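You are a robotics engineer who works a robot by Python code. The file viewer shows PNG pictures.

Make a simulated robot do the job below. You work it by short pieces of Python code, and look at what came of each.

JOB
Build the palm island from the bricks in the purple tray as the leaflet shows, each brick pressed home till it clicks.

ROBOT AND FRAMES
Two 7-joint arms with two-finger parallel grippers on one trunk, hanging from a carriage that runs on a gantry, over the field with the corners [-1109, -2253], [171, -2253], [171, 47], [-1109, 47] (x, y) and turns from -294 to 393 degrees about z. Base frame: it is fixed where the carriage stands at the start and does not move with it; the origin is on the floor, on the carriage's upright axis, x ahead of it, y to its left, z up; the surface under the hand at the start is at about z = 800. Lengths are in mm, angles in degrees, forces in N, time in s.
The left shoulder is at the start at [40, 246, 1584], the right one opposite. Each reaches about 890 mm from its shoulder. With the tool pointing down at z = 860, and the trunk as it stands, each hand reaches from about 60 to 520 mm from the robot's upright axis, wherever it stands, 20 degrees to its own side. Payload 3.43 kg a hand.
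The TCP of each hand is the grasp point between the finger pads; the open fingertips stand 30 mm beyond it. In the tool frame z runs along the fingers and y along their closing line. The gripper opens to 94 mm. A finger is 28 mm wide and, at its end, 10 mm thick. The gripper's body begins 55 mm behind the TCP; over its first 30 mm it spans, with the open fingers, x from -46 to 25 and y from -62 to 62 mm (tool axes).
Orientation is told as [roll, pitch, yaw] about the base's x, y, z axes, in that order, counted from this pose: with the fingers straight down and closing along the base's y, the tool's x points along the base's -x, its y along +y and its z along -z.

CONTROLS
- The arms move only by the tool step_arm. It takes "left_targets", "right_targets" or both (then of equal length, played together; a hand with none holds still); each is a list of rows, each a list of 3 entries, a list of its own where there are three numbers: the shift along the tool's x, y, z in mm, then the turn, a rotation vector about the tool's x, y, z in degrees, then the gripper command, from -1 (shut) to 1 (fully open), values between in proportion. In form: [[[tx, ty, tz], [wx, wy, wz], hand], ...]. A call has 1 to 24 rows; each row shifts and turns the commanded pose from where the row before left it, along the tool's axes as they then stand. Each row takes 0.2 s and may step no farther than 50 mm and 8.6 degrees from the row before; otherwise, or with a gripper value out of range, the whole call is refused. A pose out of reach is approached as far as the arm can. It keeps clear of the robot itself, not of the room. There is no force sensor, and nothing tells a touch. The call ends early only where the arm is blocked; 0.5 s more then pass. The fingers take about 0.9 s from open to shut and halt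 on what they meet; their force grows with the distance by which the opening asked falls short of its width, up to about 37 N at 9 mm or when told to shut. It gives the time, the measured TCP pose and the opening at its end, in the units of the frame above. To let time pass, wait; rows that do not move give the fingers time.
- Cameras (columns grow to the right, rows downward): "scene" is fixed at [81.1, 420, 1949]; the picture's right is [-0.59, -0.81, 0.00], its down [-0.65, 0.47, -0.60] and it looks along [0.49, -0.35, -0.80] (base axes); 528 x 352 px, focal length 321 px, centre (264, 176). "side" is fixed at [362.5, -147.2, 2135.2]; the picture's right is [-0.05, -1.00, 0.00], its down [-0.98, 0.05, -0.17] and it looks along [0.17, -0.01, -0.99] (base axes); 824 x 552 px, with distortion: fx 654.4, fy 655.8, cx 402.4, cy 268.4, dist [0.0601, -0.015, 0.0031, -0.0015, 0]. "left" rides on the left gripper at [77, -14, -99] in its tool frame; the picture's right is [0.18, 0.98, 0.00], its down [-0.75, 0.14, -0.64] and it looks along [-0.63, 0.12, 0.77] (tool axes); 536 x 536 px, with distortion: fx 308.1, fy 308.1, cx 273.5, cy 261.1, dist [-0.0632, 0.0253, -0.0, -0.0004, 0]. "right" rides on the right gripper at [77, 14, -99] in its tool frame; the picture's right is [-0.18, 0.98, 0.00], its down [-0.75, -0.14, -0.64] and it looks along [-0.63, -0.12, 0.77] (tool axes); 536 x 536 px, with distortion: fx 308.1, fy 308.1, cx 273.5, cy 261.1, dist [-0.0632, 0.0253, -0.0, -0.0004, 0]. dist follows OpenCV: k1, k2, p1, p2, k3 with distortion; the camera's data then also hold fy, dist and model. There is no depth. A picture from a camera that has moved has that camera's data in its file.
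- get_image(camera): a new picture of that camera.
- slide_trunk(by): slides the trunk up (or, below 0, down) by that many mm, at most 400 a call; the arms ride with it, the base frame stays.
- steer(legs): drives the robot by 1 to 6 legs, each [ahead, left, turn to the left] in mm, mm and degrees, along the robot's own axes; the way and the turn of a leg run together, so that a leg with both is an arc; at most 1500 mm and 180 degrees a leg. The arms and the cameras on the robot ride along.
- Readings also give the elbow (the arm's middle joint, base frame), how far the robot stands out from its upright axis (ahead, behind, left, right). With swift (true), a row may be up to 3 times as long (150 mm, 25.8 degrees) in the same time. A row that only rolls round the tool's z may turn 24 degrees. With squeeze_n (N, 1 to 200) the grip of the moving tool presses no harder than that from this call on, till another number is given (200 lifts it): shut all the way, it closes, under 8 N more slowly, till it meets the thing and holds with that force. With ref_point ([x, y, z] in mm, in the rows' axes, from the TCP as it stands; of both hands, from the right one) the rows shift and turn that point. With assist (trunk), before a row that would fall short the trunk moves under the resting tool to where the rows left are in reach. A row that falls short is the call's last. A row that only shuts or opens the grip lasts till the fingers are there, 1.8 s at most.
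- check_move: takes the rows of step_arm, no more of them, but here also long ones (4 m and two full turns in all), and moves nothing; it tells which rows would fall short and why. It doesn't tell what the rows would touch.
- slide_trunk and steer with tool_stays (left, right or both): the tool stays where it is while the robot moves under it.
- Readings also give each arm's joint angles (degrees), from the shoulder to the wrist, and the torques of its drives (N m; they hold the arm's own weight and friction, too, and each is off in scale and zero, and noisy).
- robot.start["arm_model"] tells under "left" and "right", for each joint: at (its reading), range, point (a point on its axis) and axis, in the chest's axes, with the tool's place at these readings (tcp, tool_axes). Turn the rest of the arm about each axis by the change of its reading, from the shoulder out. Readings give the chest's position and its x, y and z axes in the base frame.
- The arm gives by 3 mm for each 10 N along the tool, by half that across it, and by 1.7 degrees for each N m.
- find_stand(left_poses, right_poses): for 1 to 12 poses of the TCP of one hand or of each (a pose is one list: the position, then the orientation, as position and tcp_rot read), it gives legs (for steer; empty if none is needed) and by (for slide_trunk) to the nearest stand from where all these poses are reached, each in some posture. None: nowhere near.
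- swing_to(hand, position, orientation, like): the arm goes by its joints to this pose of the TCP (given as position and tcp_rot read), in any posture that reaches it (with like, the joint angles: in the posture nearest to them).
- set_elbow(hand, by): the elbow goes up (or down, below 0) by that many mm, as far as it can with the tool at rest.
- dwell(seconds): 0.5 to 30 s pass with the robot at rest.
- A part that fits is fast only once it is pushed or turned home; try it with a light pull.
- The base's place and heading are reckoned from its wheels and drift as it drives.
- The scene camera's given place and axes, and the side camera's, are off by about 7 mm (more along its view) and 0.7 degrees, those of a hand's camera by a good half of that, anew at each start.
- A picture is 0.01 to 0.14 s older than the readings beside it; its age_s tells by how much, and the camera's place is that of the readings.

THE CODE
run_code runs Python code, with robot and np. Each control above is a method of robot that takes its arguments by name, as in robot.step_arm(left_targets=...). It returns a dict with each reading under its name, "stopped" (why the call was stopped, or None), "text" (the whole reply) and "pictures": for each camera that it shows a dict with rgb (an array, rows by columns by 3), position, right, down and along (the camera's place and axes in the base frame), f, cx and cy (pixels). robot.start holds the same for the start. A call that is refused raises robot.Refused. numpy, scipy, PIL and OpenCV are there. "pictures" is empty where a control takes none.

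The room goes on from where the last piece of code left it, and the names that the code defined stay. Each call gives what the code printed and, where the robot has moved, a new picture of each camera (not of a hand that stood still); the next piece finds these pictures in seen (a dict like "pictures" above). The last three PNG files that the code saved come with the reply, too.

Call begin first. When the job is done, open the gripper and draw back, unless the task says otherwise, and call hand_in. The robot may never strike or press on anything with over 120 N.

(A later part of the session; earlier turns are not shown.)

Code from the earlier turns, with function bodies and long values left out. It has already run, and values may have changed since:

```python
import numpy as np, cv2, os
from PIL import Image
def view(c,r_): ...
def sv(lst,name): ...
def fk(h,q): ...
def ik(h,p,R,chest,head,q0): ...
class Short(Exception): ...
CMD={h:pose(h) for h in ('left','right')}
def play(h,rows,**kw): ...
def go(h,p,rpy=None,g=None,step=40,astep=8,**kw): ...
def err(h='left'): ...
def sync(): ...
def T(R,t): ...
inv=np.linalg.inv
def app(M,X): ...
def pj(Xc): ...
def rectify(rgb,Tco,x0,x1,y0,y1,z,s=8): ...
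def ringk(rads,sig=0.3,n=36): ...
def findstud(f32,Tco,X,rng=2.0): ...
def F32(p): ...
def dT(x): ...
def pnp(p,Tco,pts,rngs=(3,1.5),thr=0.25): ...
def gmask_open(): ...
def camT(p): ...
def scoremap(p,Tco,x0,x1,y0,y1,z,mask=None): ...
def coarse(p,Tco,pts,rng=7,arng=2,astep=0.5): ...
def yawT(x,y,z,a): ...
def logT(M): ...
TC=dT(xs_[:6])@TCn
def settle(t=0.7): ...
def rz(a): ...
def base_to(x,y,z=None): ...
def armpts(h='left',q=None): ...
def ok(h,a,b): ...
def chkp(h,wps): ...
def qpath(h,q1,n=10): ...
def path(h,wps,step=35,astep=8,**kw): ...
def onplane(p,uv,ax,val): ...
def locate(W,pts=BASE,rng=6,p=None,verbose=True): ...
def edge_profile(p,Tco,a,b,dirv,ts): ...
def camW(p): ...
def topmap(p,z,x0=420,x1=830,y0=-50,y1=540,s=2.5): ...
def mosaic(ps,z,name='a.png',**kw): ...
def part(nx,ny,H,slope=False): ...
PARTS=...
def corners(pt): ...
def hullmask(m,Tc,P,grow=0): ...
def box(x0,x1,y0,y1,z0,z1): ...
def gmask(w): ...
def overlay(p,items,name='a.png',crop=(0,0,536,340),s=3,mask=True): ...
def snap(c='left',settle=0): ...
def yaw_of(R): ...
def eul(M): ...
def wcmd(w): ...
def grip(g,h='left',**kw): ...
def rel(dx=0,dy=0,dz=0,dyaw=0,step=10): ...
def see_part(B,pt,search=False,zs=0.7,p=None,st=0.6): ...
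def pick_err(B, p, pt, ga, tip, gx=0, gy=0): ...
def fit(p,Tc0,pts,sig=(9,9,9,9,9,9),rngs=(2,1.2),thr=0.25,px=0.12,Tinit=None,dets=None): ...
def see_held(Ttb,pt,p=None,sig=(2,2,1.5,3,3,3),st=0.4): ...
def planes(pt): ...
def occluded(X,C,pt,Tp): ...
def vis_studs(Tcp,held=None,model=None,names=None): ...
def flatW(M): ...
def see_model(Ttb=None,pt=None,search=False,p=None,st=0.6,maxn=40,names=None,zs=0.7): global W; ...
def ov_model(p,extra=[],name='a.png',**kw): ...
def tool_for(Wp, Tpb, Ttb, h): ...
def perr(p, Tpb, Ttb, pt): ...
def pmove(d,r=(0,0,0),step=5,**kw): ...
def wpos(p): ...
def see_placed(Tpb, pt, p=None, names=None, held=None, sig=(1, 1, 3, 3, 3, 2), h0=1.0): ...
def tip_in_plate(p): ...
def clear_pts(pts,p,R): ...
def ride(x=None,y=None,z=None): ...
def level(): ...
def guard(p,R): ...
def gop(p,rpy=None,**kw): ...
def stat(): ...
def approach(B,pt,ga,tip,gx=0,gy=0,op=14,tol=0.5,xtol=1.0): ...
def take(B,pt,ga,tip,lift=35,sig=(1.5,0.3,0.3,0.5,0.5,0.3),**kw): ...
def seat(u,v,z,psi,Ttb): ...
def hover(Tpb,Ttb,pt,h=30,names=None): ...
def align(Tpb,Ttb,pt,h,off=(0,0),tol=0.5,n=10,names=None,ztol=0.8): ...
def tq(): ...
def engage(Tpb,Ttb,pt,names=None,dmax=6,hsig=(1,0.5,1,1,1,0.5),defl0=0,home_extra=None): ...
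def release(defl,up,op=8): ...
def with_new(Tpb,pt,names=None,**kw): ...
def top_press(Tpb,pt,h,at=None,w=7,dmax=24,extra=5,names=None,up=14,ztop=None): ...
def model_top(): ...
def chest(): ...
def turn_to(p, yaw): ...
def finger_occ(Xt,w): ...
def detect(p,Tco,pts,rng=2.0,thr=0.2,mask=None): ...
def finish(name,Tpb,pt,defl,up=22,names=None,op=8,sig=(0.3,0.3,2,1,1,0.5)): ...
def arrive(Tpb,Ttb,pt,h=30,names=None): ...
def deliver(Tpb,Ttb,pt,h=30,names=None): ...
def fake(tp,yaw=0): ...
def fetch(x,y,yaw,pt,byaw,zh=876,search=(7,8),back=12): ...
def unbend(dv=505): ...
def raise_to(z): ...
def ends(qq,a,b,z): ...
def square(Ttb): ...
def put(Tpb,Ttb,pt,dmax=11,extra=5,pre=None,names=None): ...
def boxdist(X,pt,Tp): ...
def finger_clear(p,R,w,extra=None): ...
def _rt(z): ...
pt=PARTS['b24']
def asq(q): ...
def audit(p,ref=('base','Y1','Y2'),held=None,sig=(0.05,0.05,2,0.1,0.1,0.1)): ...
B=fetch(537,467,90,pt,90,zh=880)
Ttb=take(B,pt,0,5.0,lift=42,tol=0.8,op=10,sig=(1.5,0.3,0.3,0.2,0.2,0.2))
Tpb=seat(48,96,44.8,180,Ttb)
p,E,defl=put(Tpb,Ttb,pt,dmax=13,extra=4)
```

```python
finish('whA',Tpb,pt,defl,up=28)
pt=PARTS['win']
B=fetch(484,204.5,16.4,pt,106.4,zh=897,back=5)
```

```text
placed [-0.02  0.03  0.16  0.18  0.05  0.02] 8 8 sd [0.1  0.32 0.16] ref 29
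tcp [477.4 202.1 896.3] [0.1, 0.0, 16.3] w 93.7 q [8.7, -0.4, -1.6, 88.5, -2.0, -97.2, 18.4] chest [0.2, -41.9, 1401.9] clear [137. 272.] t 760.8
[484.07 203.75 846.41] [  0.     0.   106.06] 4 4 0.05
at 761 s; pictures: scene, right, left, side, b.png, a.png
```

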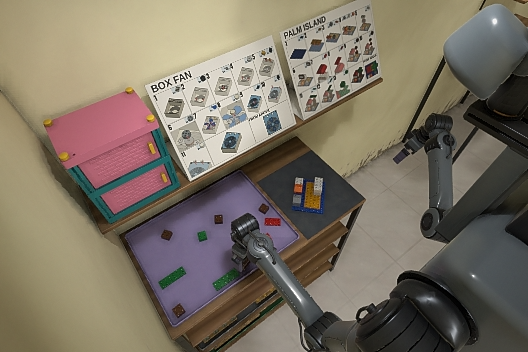

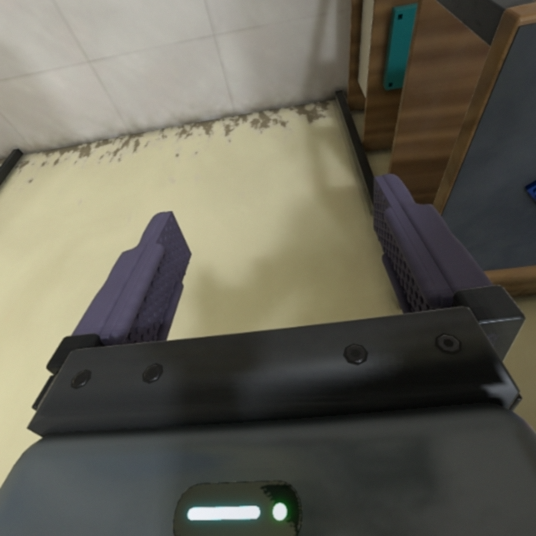

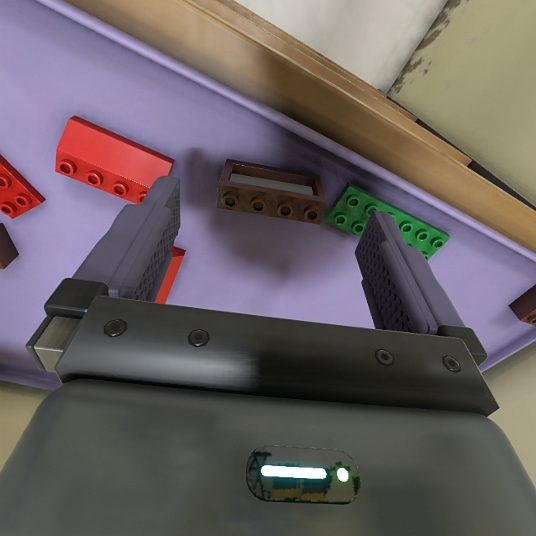

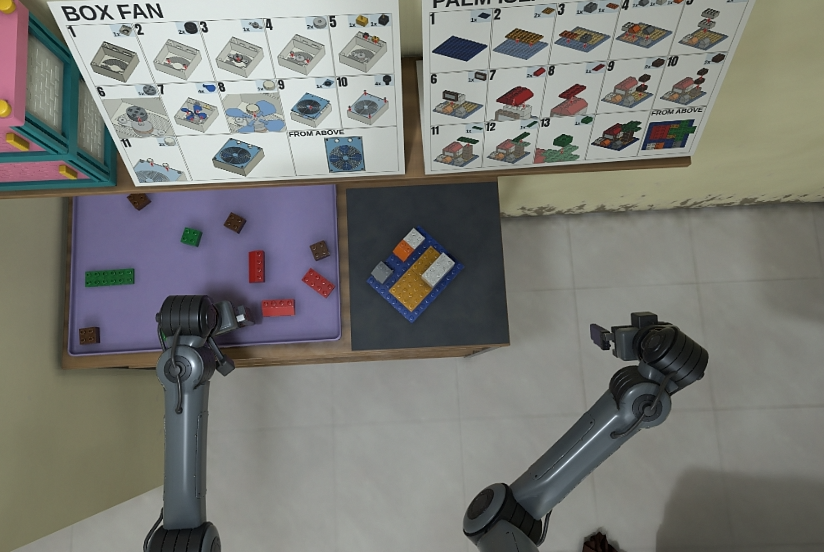

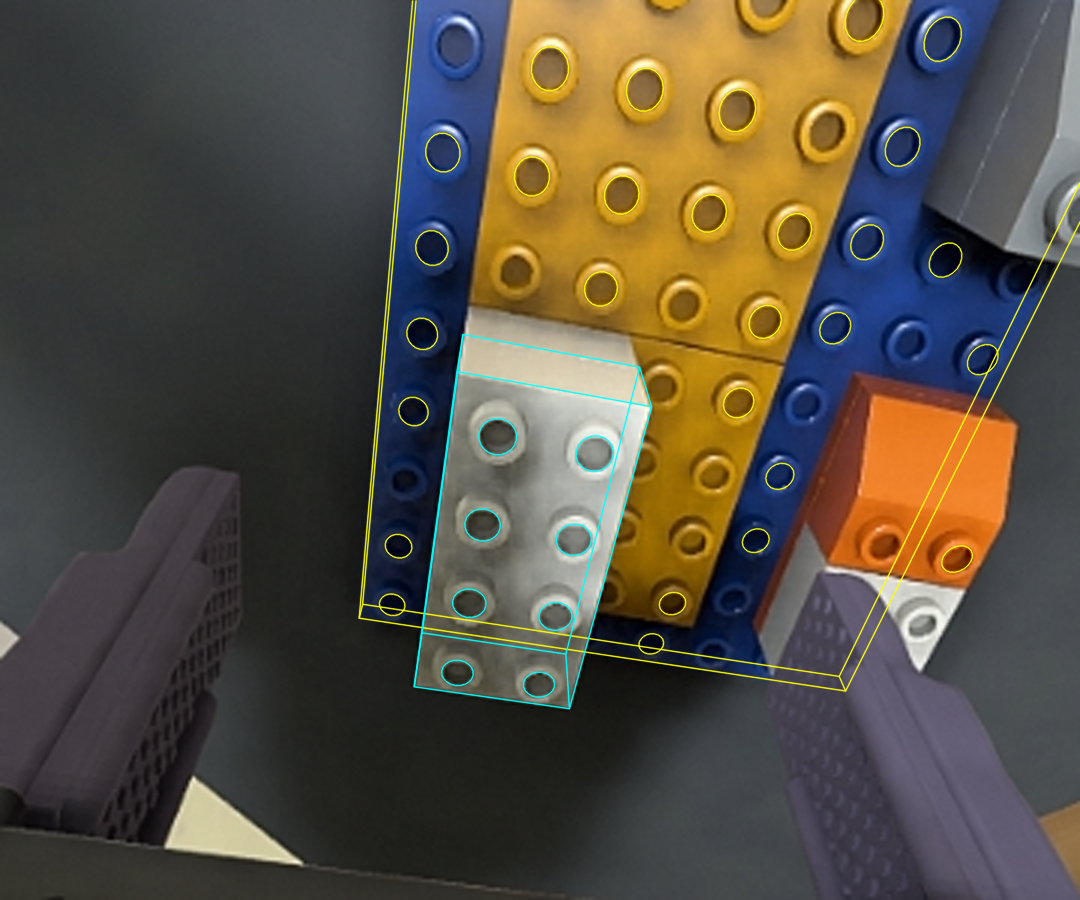

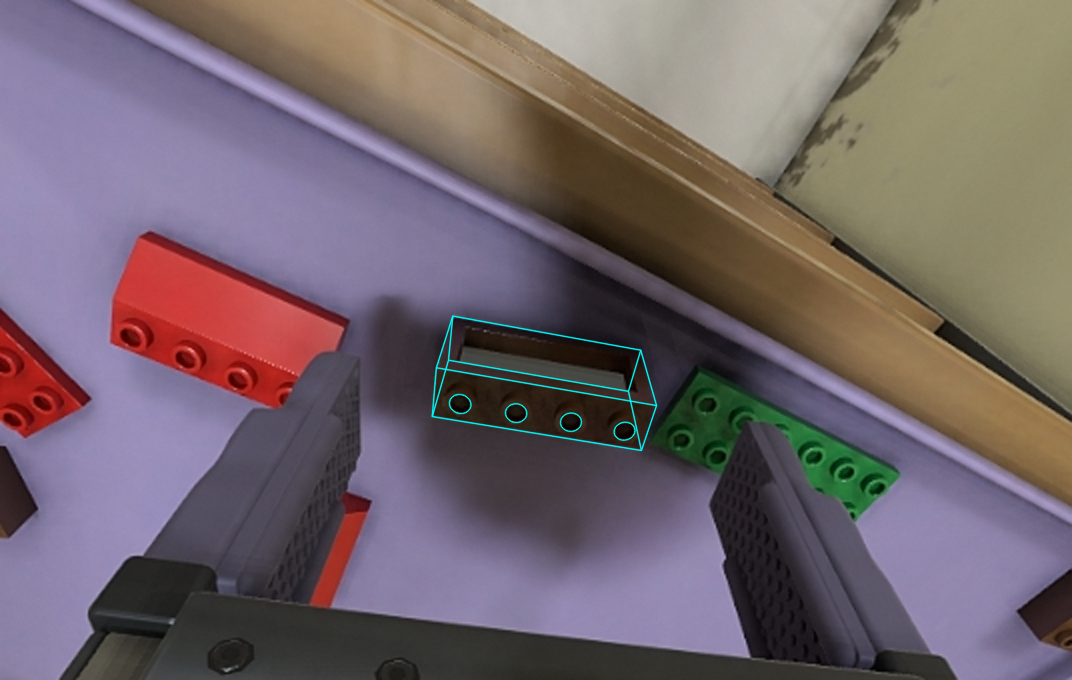

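```python
Ttb=take(B,pt,-90,22.0,lift=50,tol=0.8,op=12,sig=(0.3,1.5,0.3,0.3,0.2,0.3));stat()
p=snap();Tc=inv(TC)@Ttb
im=overlay(p,[(Tc,pt,(0,255,255))],crop=(190,140,380,260),s=6,mask=False,name=None)
raw=cv2.resize(p['rgb'][140:260,190:380],None,fx=6,fy=6,interpolation=cv2.INTER_CUBIC)
Image.fromarray((255*(np.vstack([im,raw])/255.)**0.6).astype(np.uint8)).save('a.png')
```

```text
tip 48.4 d [  6.64   1.49 -13.99] -0.24 4 4 0.06 z 803.81
 tip 25.0 d [  0.97   0.4  -23.95] -0.27 4 4 0.09 z 803.55
 tip 22.0 d [-0.21 -1.03 -3.21] 0.24 4 4 0.06 z 803.09
 tip 22.0 d [-0.24  0.34  1.06] -0.22 4 4 0.09 z 803.26
 tip 22.0 d [-0.2   0.33  0.09] -0.22 4 4 0.04 z 803.59
before [0.1  0.41 9.51]
held: pos [0.22 0.06 9.34] rot [-0.    0.04 90.09] w 62.7 4 4 0.13 sd [0.04 0.12 0.16 0.3  0.18 0.15]
held: pos [0.17 0.08 9.44] rot [-0.    0.09 90.15] w 62.7 4 4 0.08 sd [0.03 0.11 0.16 0.3  0.18 0.15]
tcp [484.9 202.7 905.6] [0.0, 0.0, 16.0] w 62.7 q [10.1, -0.5, -1.5, 88.2, -1.9, -98.4, 17.9] chest [0.2, -41.9, 1401.9] clear [129. 271.] t 773.9
at 774 s; pictures: scene, left, side, a.png
```

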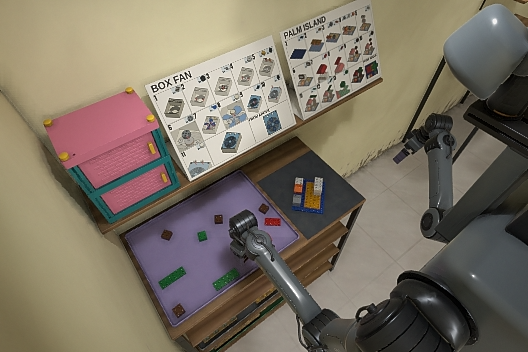

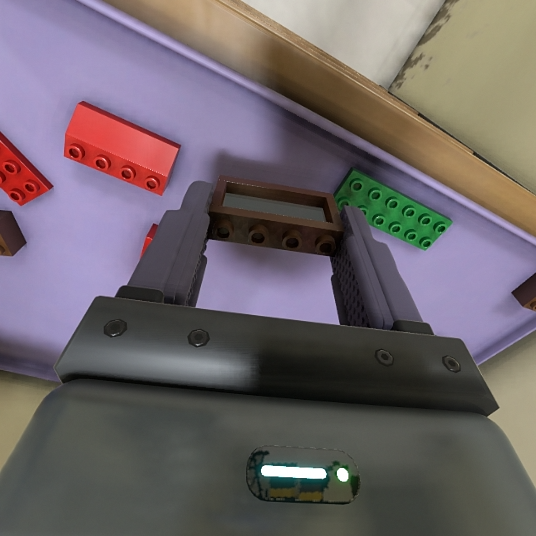

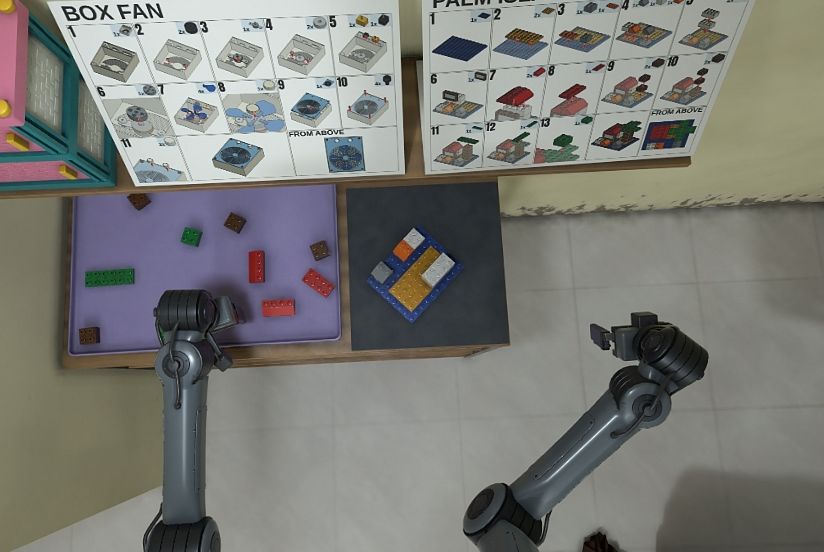

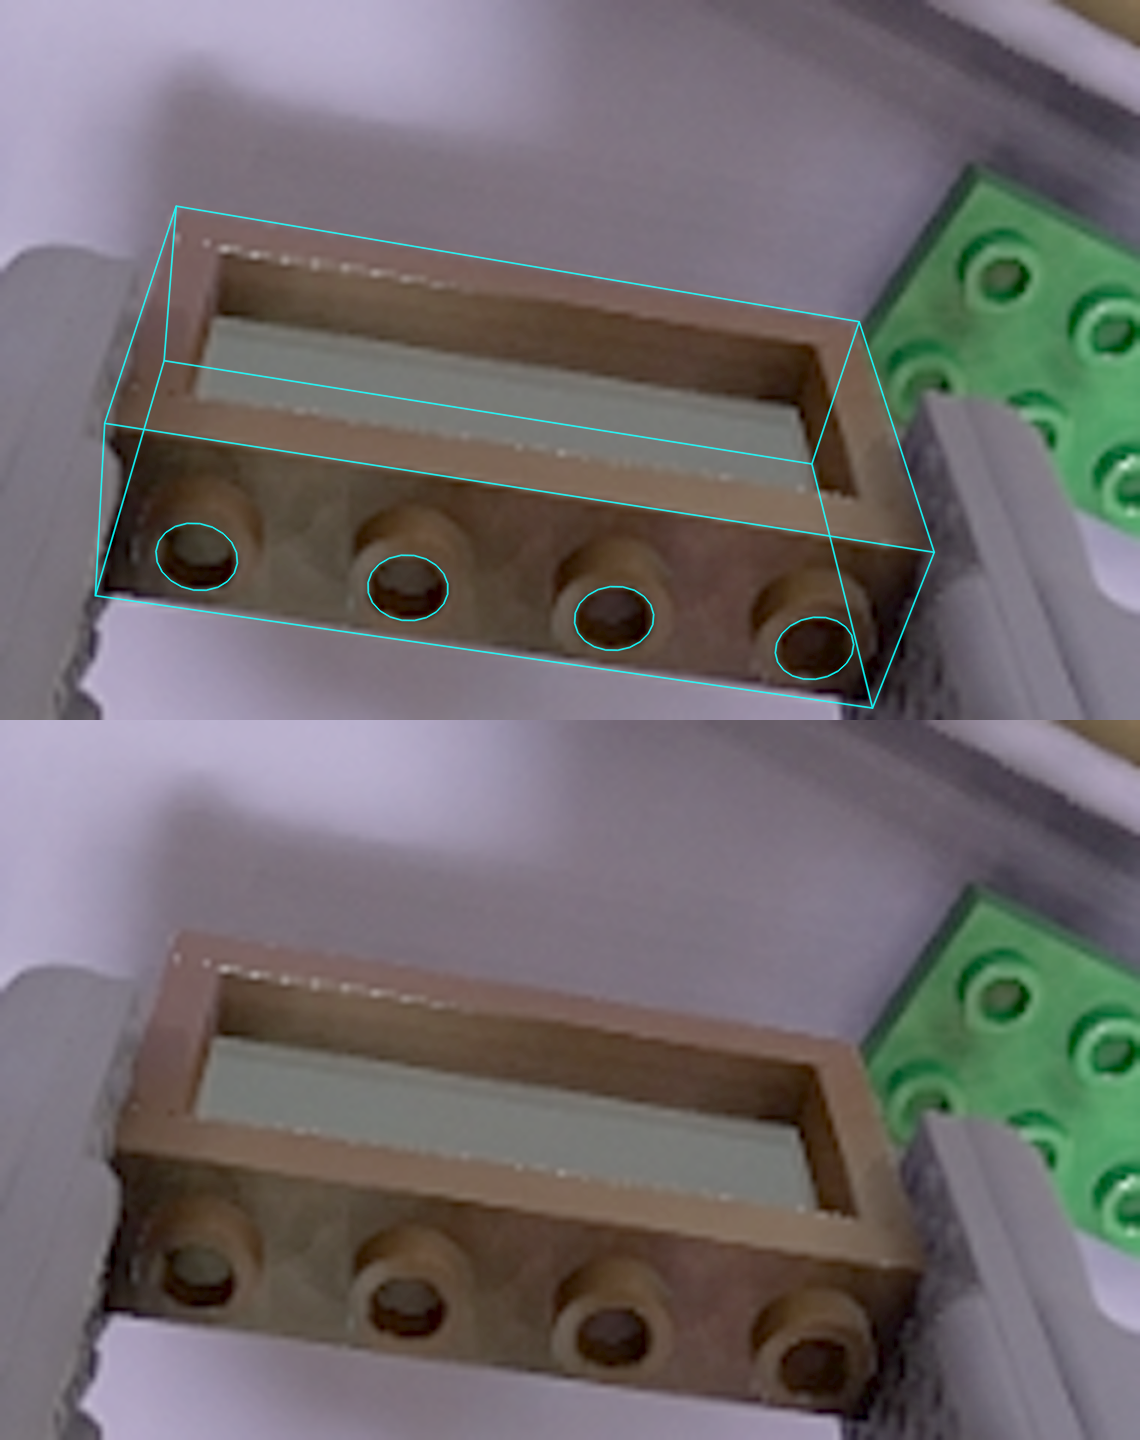

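```python
Tpb=seat(48,56,44.8,-90,Ttb);print(eul(Tpb))
p=deliver(Tpb,Ttb,pt,h=34)
```

```text
[0. 0. 0.]
tcp [ 601.5 -187.2  901.5] [0.1, -0.1, 44.5] w 62.7 q [10.7, -0.4, -7.0, 84.1, 11.1, -94.9, 38.7] chest [114.8, -414.0, 1419.0] clear [ 13. 657.] t 782.5
model 28 35 0.08 [ 574.26 -171.58  812.56] [  0.16  -0.12 134.67]
E [ 2.13 -0.14 34.78 -0.26  0.11 -0.02]
at 783 s; pictures: scene, right, left, side, a.png
```

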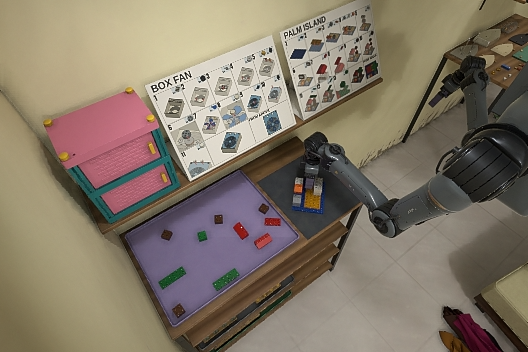

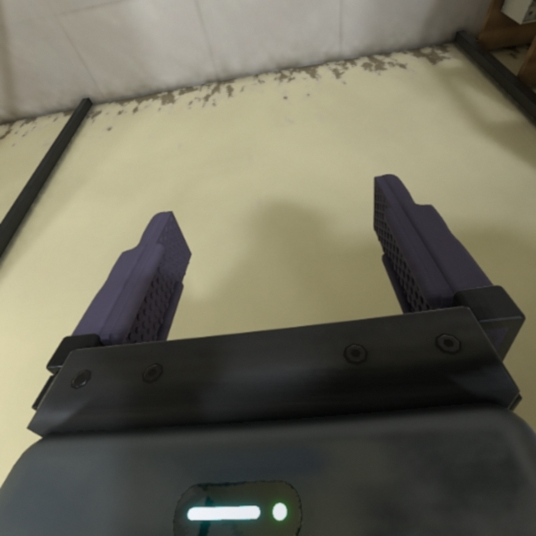

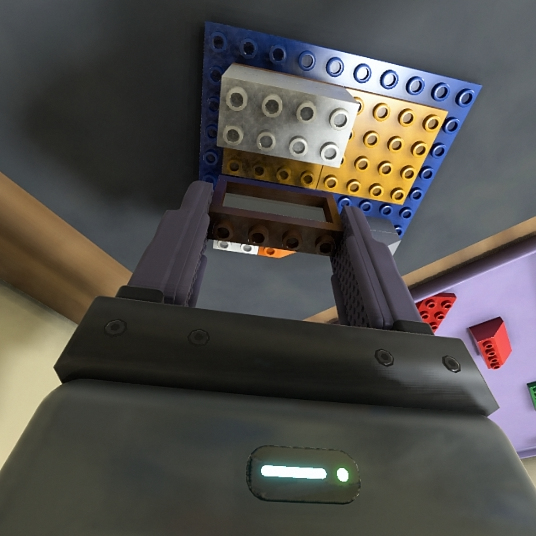

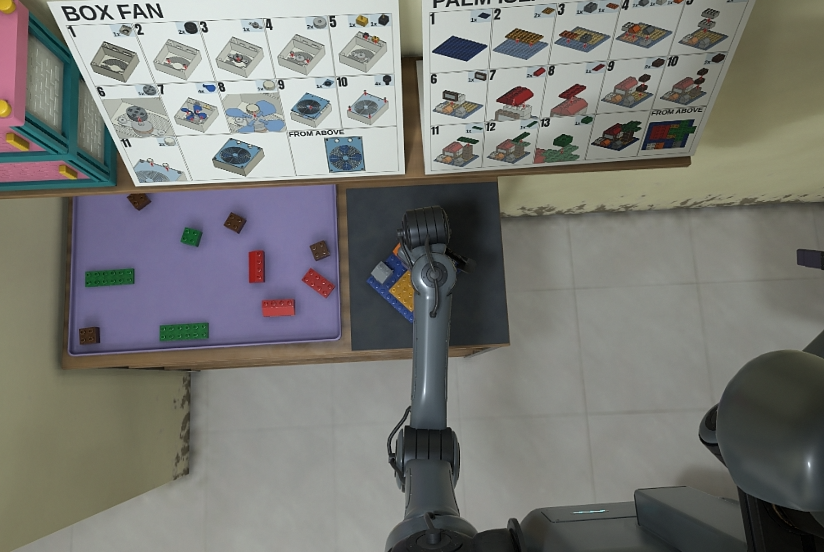

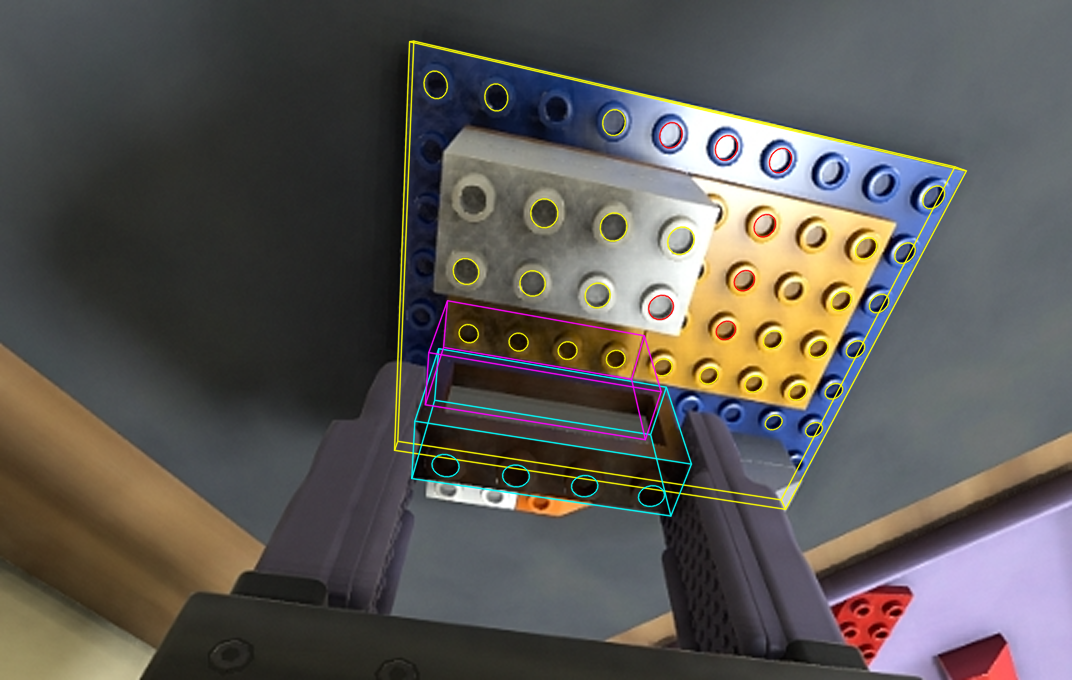

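```python
align(Tpb,Ttb,pt,16,tol=1.2,n=2)
p,E,defl=put(Tpb,Ttb,pt,dmax=10,extra=4)
```

```text
al [ 2.14 -0.24 34.81 -0.27  0.12 -0.02] 18 23
 al [-0.8  -0.51 15.41 -0.24  0.03  0.01] 21 23
 al [-0.79 -0.54 15.42 -0.23  0.03 -0.  ] 19 22
 al [ 0.27 -0.53  5.82 -0.22  0.04 -0.01] 19 24
 en [ 0.2  -0.49  4.94 -0.23  0.07  0.1 ] hand h 4.83 defl -0.5 tq -0.0 19 4
 en [ 0.08 -0.05  3.33 -0.23 -0.01  0.12] hand h 3.23 defl -0.1 tq -0.8 20 4
 en [ 0.03  0.03  3.19 -0.34 -0.01  0.15] hand h 2.95 defl 2.2 tq -2.1 21 4
 en [ 0.07  0.03  2.14 -0.22 -0.13  0.18] hand h 1.85 defl 3.6 tq -3.3 23 4
 en [ 0.06  0.02  0.1  -0.25 -0.09  0.19] hand h -0.14 defl 4.1 tq -4.5 21 4
 en [ 0.09 -0.03  0.04 -0.25 -0.13  0.14] hand h -0.15 defl 6.5 tq -5.6 22 4
 en [ 0.05 -0.05 -0.02 -0.22 -0.08  0.13] hand h -0.18 defl 8.3 tq -7.8 21 4
at 796 s; pictures: scene, left, side
```

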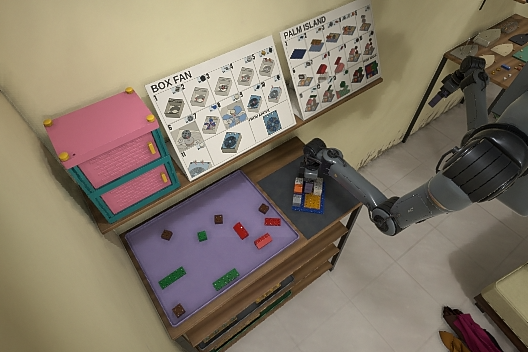

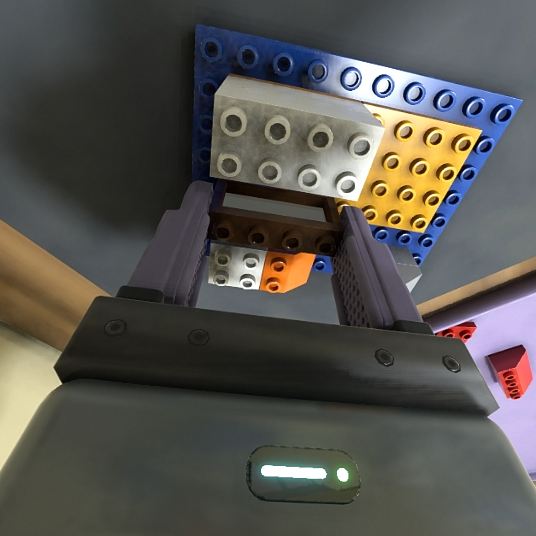

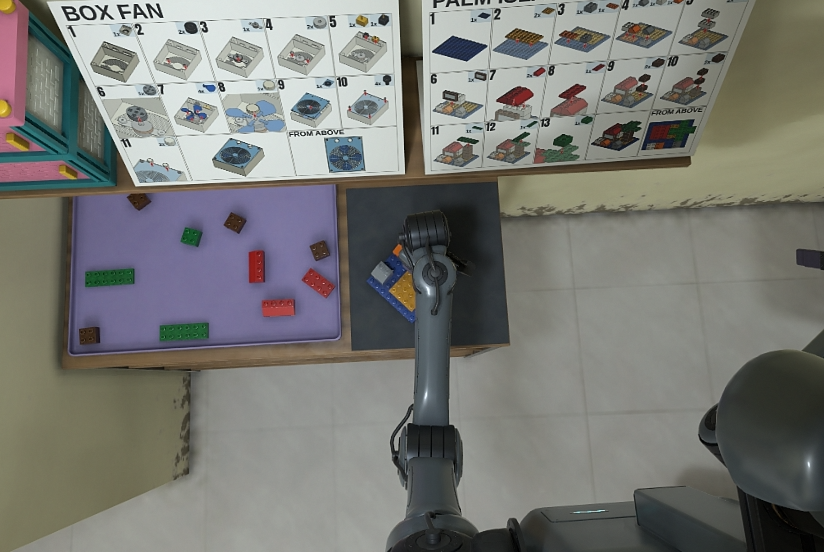

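```python
finish('win',Tpb,pt,defl,up=28)
pt=PARTS['s24']
B=fetch(604,153.6,90,pt,90,zh=880)
```

```text
placed [-0.11  0.04 -0.41  0.01  0.2   0.04] 4 4 sd [0.1  1.   0.25] ref 26
tcp [601.7 141.9 878.8] [-0.1, 0.0, 90.0] w 94.0 q [11.3, 0.8, -11.6, 84.2, 32.0, -95.9, 67.7] chest [120.3, -91.4, 1393.6] clear [ 14. 334.] t 813.6
[602.91 154.18 826.31] [-0.   0.  90.2] 4 4 0.07
at 814 s; pictures: scene, right, left, side, b.png, a.png
```

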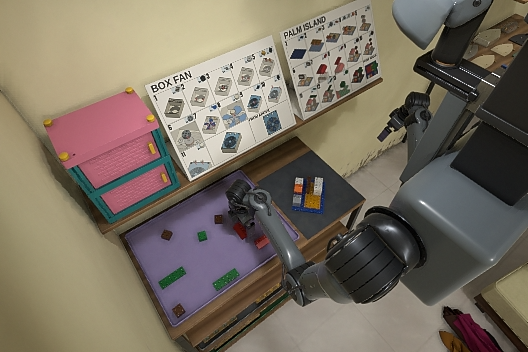

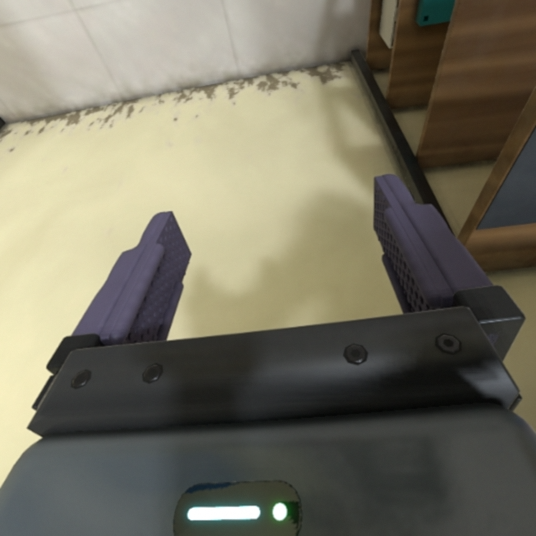

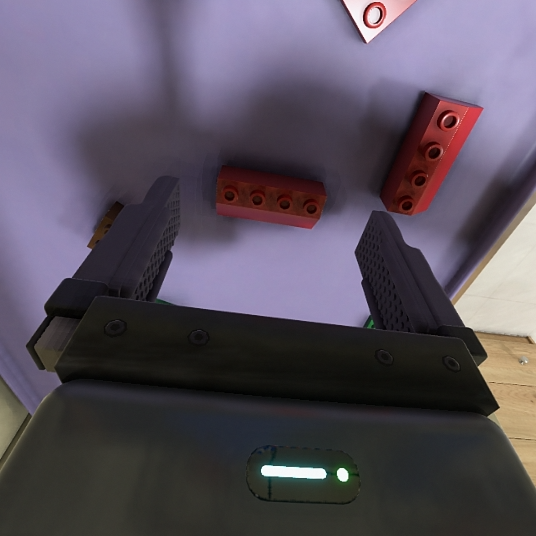

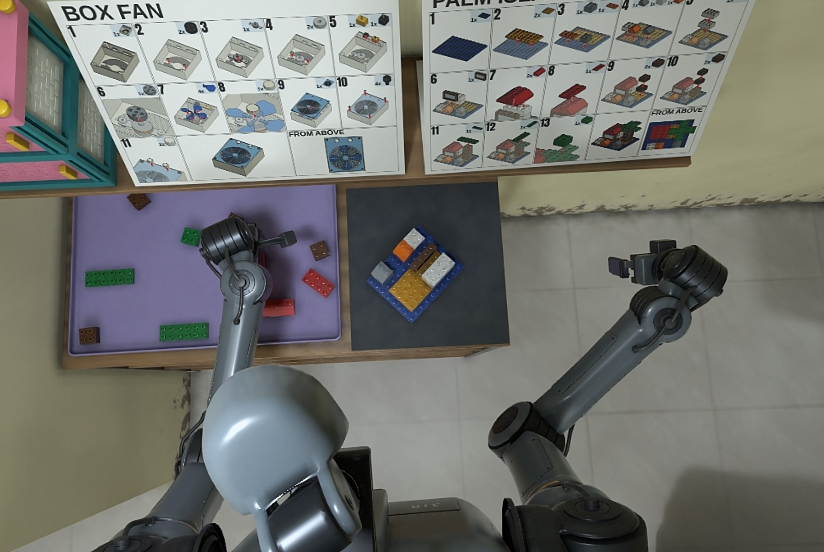

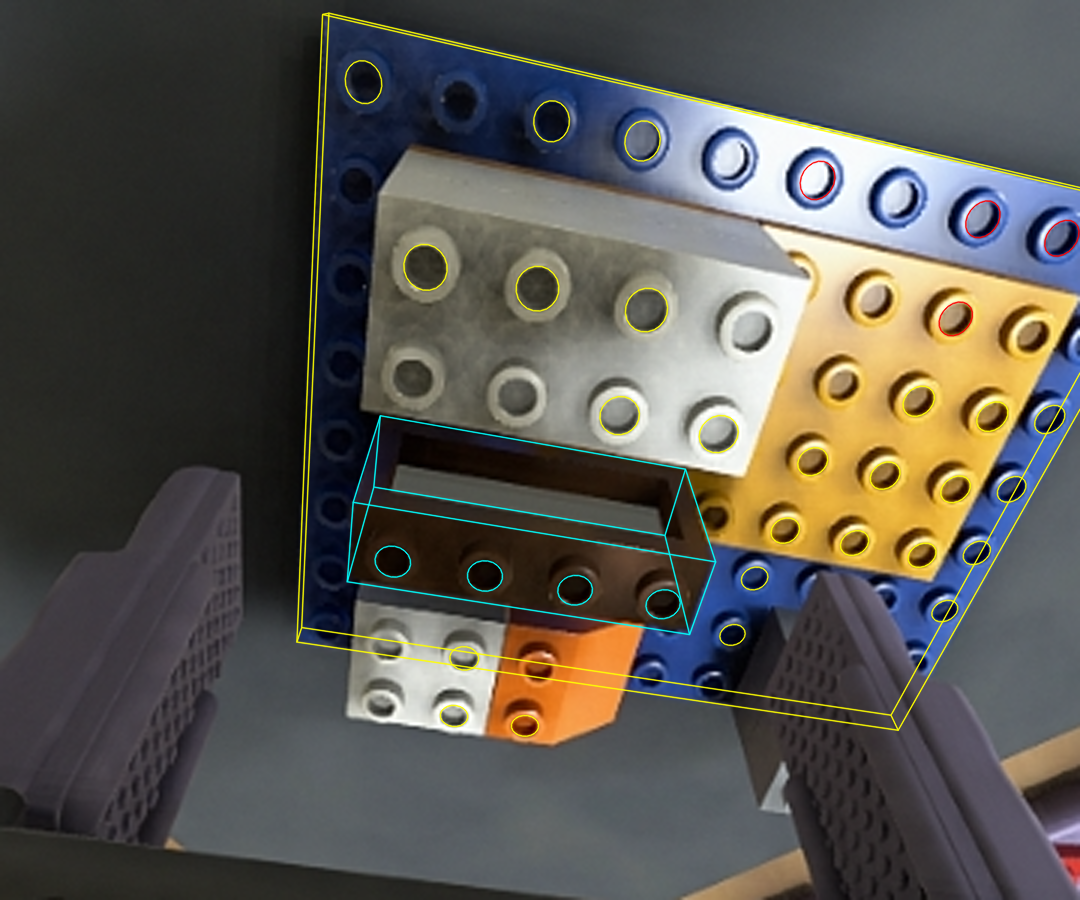

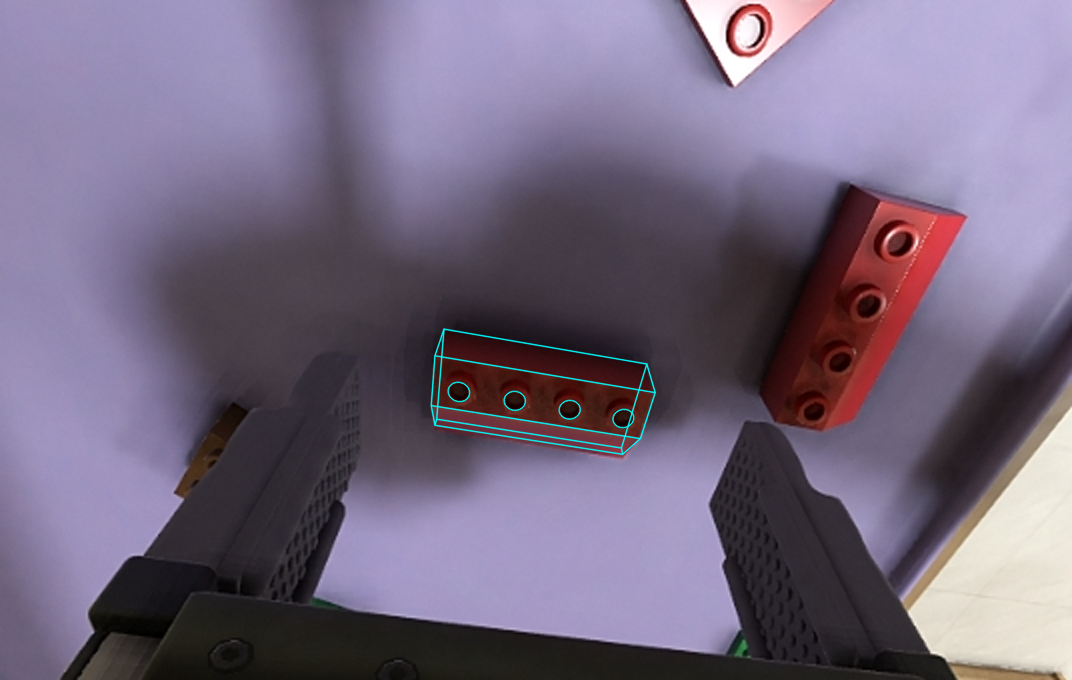

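```python
Ttb=take(B,pt,0,4.0,lift=42,tol=0.8,op=12,sig=(1.5,0.3,0.3,0.2,0.2,0.3));stat()
Image.open('a.png').save('b.png')
Tpb=seat(32,80,64.0,180,Ttb);print(eul(Tpb))
p=deliver(Tpb,Ttb,pt,h=20)
```

```text
tip 29.2 d [  1.31  12.19 -16.29] 0.16 4 4 0.05 z 803.11
 tip 7.0 d [ -0.06  -0.25 -21.45] 0.23 4 4 0.04 z 803.95
 tip 4.0 d [-1.3   0.39 -2.82] -0.32 4 4 0.05 z 804.08
 tip 4.0 d [ 0.69 -1.27 -0.12] 0.18 4 4 0.04 z 803.28
 tip 4.0 d [ 0.53  0.24 -0.19] 0.21 4 4 0.05 z 804.51
before [-0.18 -0.53 10.99]
held: pos [-0.15  0.07 10.89] rot [-0.05 -0.2   0.18] w 62.6 4 4 0.07 sd [0.1  0.03 0.16 0.18 0.2  0.14]
held: pos [-0.15  0.08 10.88] rot [-0.06 -0.2   0.19] w 62.6 4 4 0.09 sd [0.1  0.03 0.16 0.18 0.2  0.14]
tcp [603.8 152.2 879.4] [0.0, 0.2, 90.0] w 62.6 q [11.6, 0.9, -10.0, 83.7, 31.9, -95.8, 66.1] chest [120.3, -91.5, 1393.6] clear [ 15. 332.] t 827.4
[  0.   0. 180.]
tcp [ 596.4 -217.7  908.3] [0.2, -0.1, -45.5] w 62.6 q [11.6, -1.9, 4.9, 83.7, -29.6, -95.7, -22.2] chest [111.7, -460.9, 1422.2] clear [ 17. 689.] t 839.9
model 27 30 0.16 [ 573.51 -171.23  813.15] [ -0.01  -0.1  134.61]
E [-1.28  0.22 20.36 -0.13  0.4   0.08]
at 841 s; pictures: scene, right, left, side, b.png, a.png
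```

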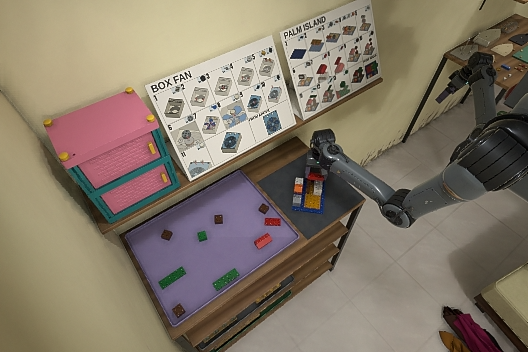

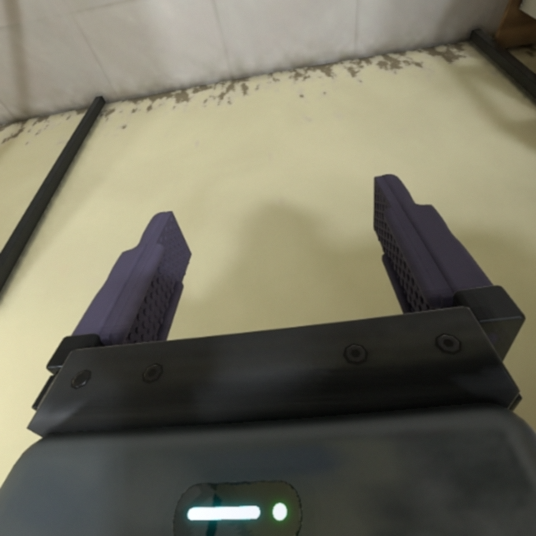

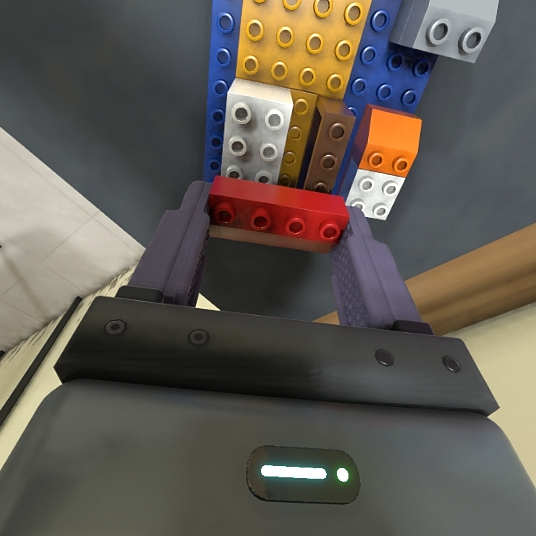

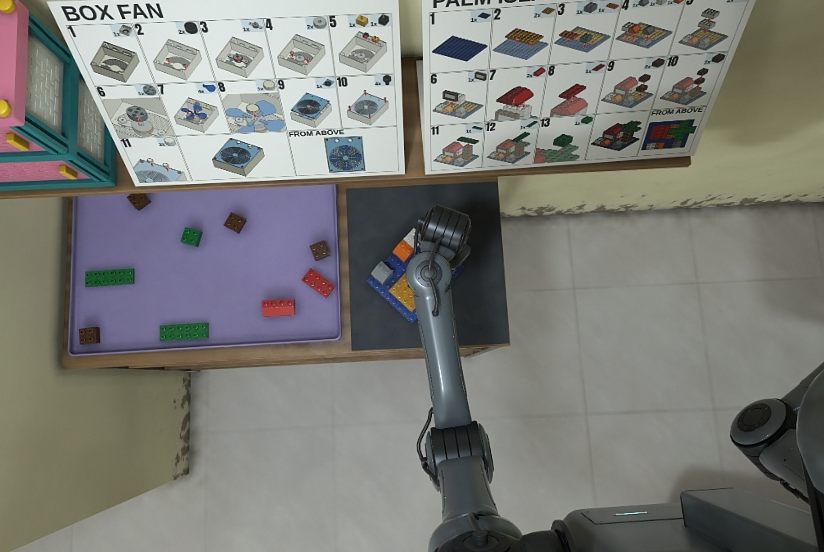

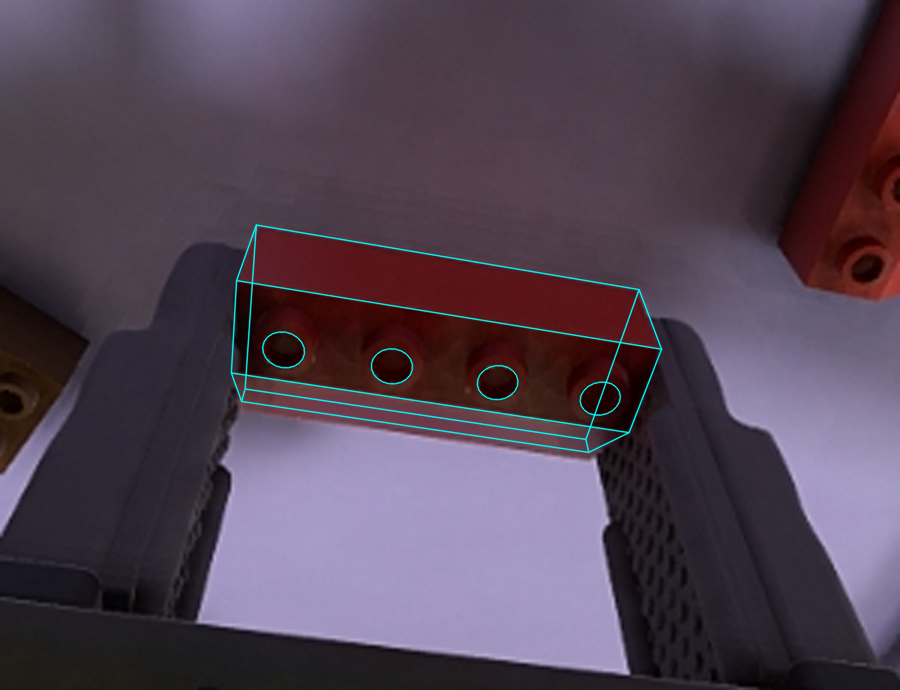

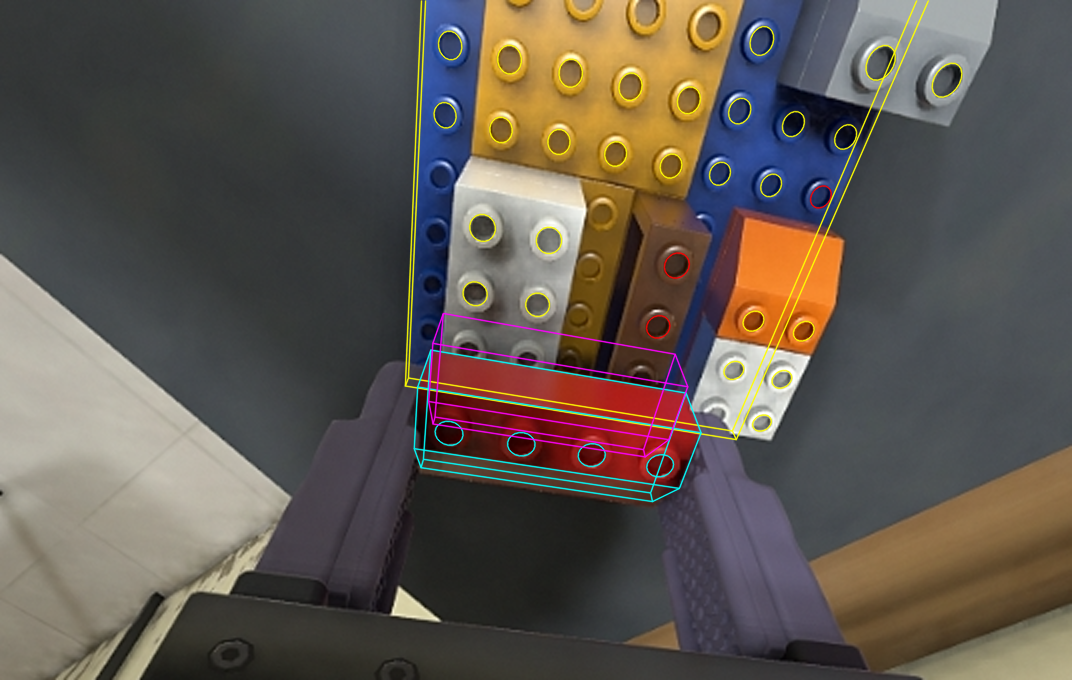

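```python
audit(p,held=(pt,Ttb),sig=(1,1,0.05,0.1,0.1,0.1))
X=vis_studs(p['Tcp'],(pt,inv(p['Tcp'])@inv(TC)@Ttb),names=['win']);print([a[3] for a in detect(p,p['Tcp'],X)])
p,E,defl=put(Tpb,Ttb,pt,dmax=12,extra=4)
```

```text
ref 16 16 0.11 [0.02 0.02 0.14 0.12 0.23 0.03]
base n 9 dh -0.01 +-0.05 res px [ 0.03 -0.08] after 0.15
Y2 n 8 dh 0.00 +-0.05 res px [0.01 0.01] after 0.08
grySl n 2 dh 0.00 +-0.05 res px [ 0.62 -0.75] after 0.05
wh2 n 3 dh 0.01 +-0.05 res px [0.69 0.52] after 0.13
orgSl n 2 dh 0.00 +-0.05 res px [0.63 0.09] after 0.05
whA n 4 dh 0.01 +-0.05 res px [ 0.15 -0.47] after 0.14
win n 2 dh 0.00 +-0.05 res px [-0.   -0.83] after 0.06
[array([0.21, 0.3 ]), array([0.14, 0.3 ])]
 al [-1.3   0.26 20.36 -0.13  0.41  0.07] 21 23
 al [ 0.57  0.63  6.29 -0.11  0.43  0.06] 21 23
 al [-0.43  0.4   5.32 -0.11  0.44  0.08] 20 22
 en [ 0.69 -0.28  5.04  0.04  0.45  0.25] hand h 5.22 defl 0.4 tq -0.2 21 4
 en [-0.29 -0.53  4.94 -0.01  0.44  0.28] hand h 5.15 defl 0.4 tq 0.0 21 4
 en [-0.29 -0.46  5.03 -0.02  0.43  0.27] hand h 5.19 defl 0.5 tq -0.0 22 4
 en [ 0.65 -0.33  4.09 -0.01  0.51  0.25] hand h 4.33 defl 0.9 tq -0.3 22 4
 en [-0.33 -0.54  3.95 -0.07  0.47  0.28] hand h 4.21 defl 0.4 tq -0.1 20 4
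 en [ 0.69 -0.35  4.11 -0.03  0.5   0.26] hand h 4.31 defl 0.6 tq -0.2 22 4
 en [-0.26 -0.05  3.46 -0.08  0.35  0.27] hand h 3.68 defl -0.1 tq -0.5 23 4
 en [-0.32 -0.09  3.09 -0.11  0.38  0.3 ] hand h 3.38 defl 2.1 tq -2.1 23 4
 en [-0.3  -0.09  2.75 -0.07  0.17  0.26] hand h 2.95 defl 4.1 tq -3.5 22 4
 en [-0.32 -0.08  0.9  -0.06  0.14  0.27] hand h 1.08 defl 4.8 tq -4.0 22 4
 en [-0.35 -0.11 -0.28  0.03  0.13  0.27] hand h -0.05 defl 6.1 tq -4.8 22 4
 en [-0.33 -0.07 -0.26  0.08  0.14  0.2 ] hand h -0.02 defl 8.7 tq -6.5 23 4
 en [-0.31 -0.05 -0.23  0.1   0.13  0.22] hand h -0.05 defl 10.4 tq -8.0 23 4
at 859 s; pictures: scene, left, side
```

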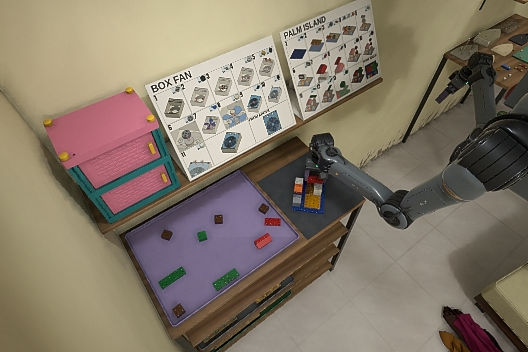

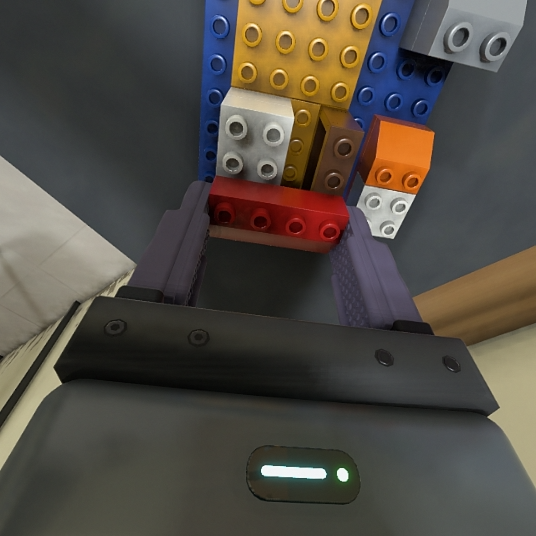

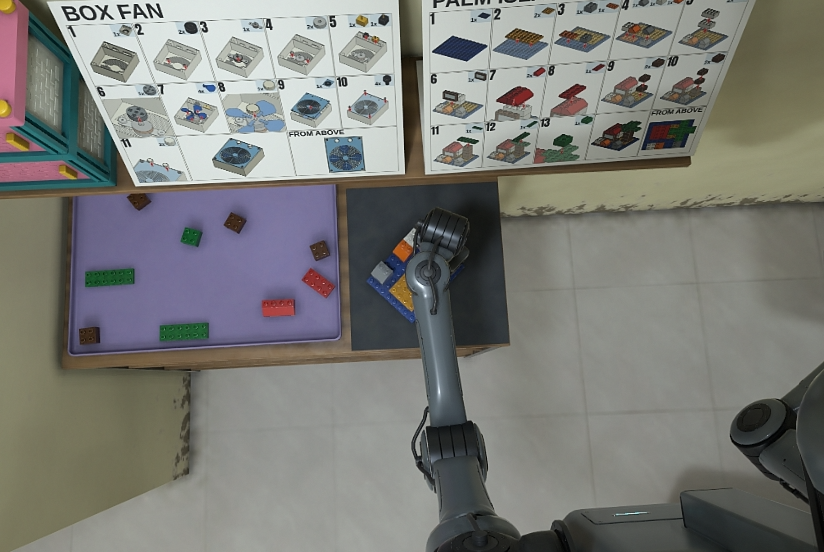

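```python
finish('redA',Tpb,pt,defl,up=28)
B=fetch(516.3,111.2,0,pt,180,zh=880)
```

```text
placed [-0.01  0.1  -0.01  0.21  0.   -0.01] 4 4 sd [0.11 0.26 1.  ] ref 28
tcp [502.7 109.9 880.3] [-0.1, 0.1, -0.1] w 94.2 q [8.0, -1.0, 0.8, 89.5, -7.4, -97.6, 4.9] chest [30.5, -138.6, 1386.1] clear [112. 374.] t 875.7
[517.34 108.12 827.13] [  0.     0.   179.73] 4 4 0.07
at 876 s; pictures: scene, right, left, side, b.png, a.png
```

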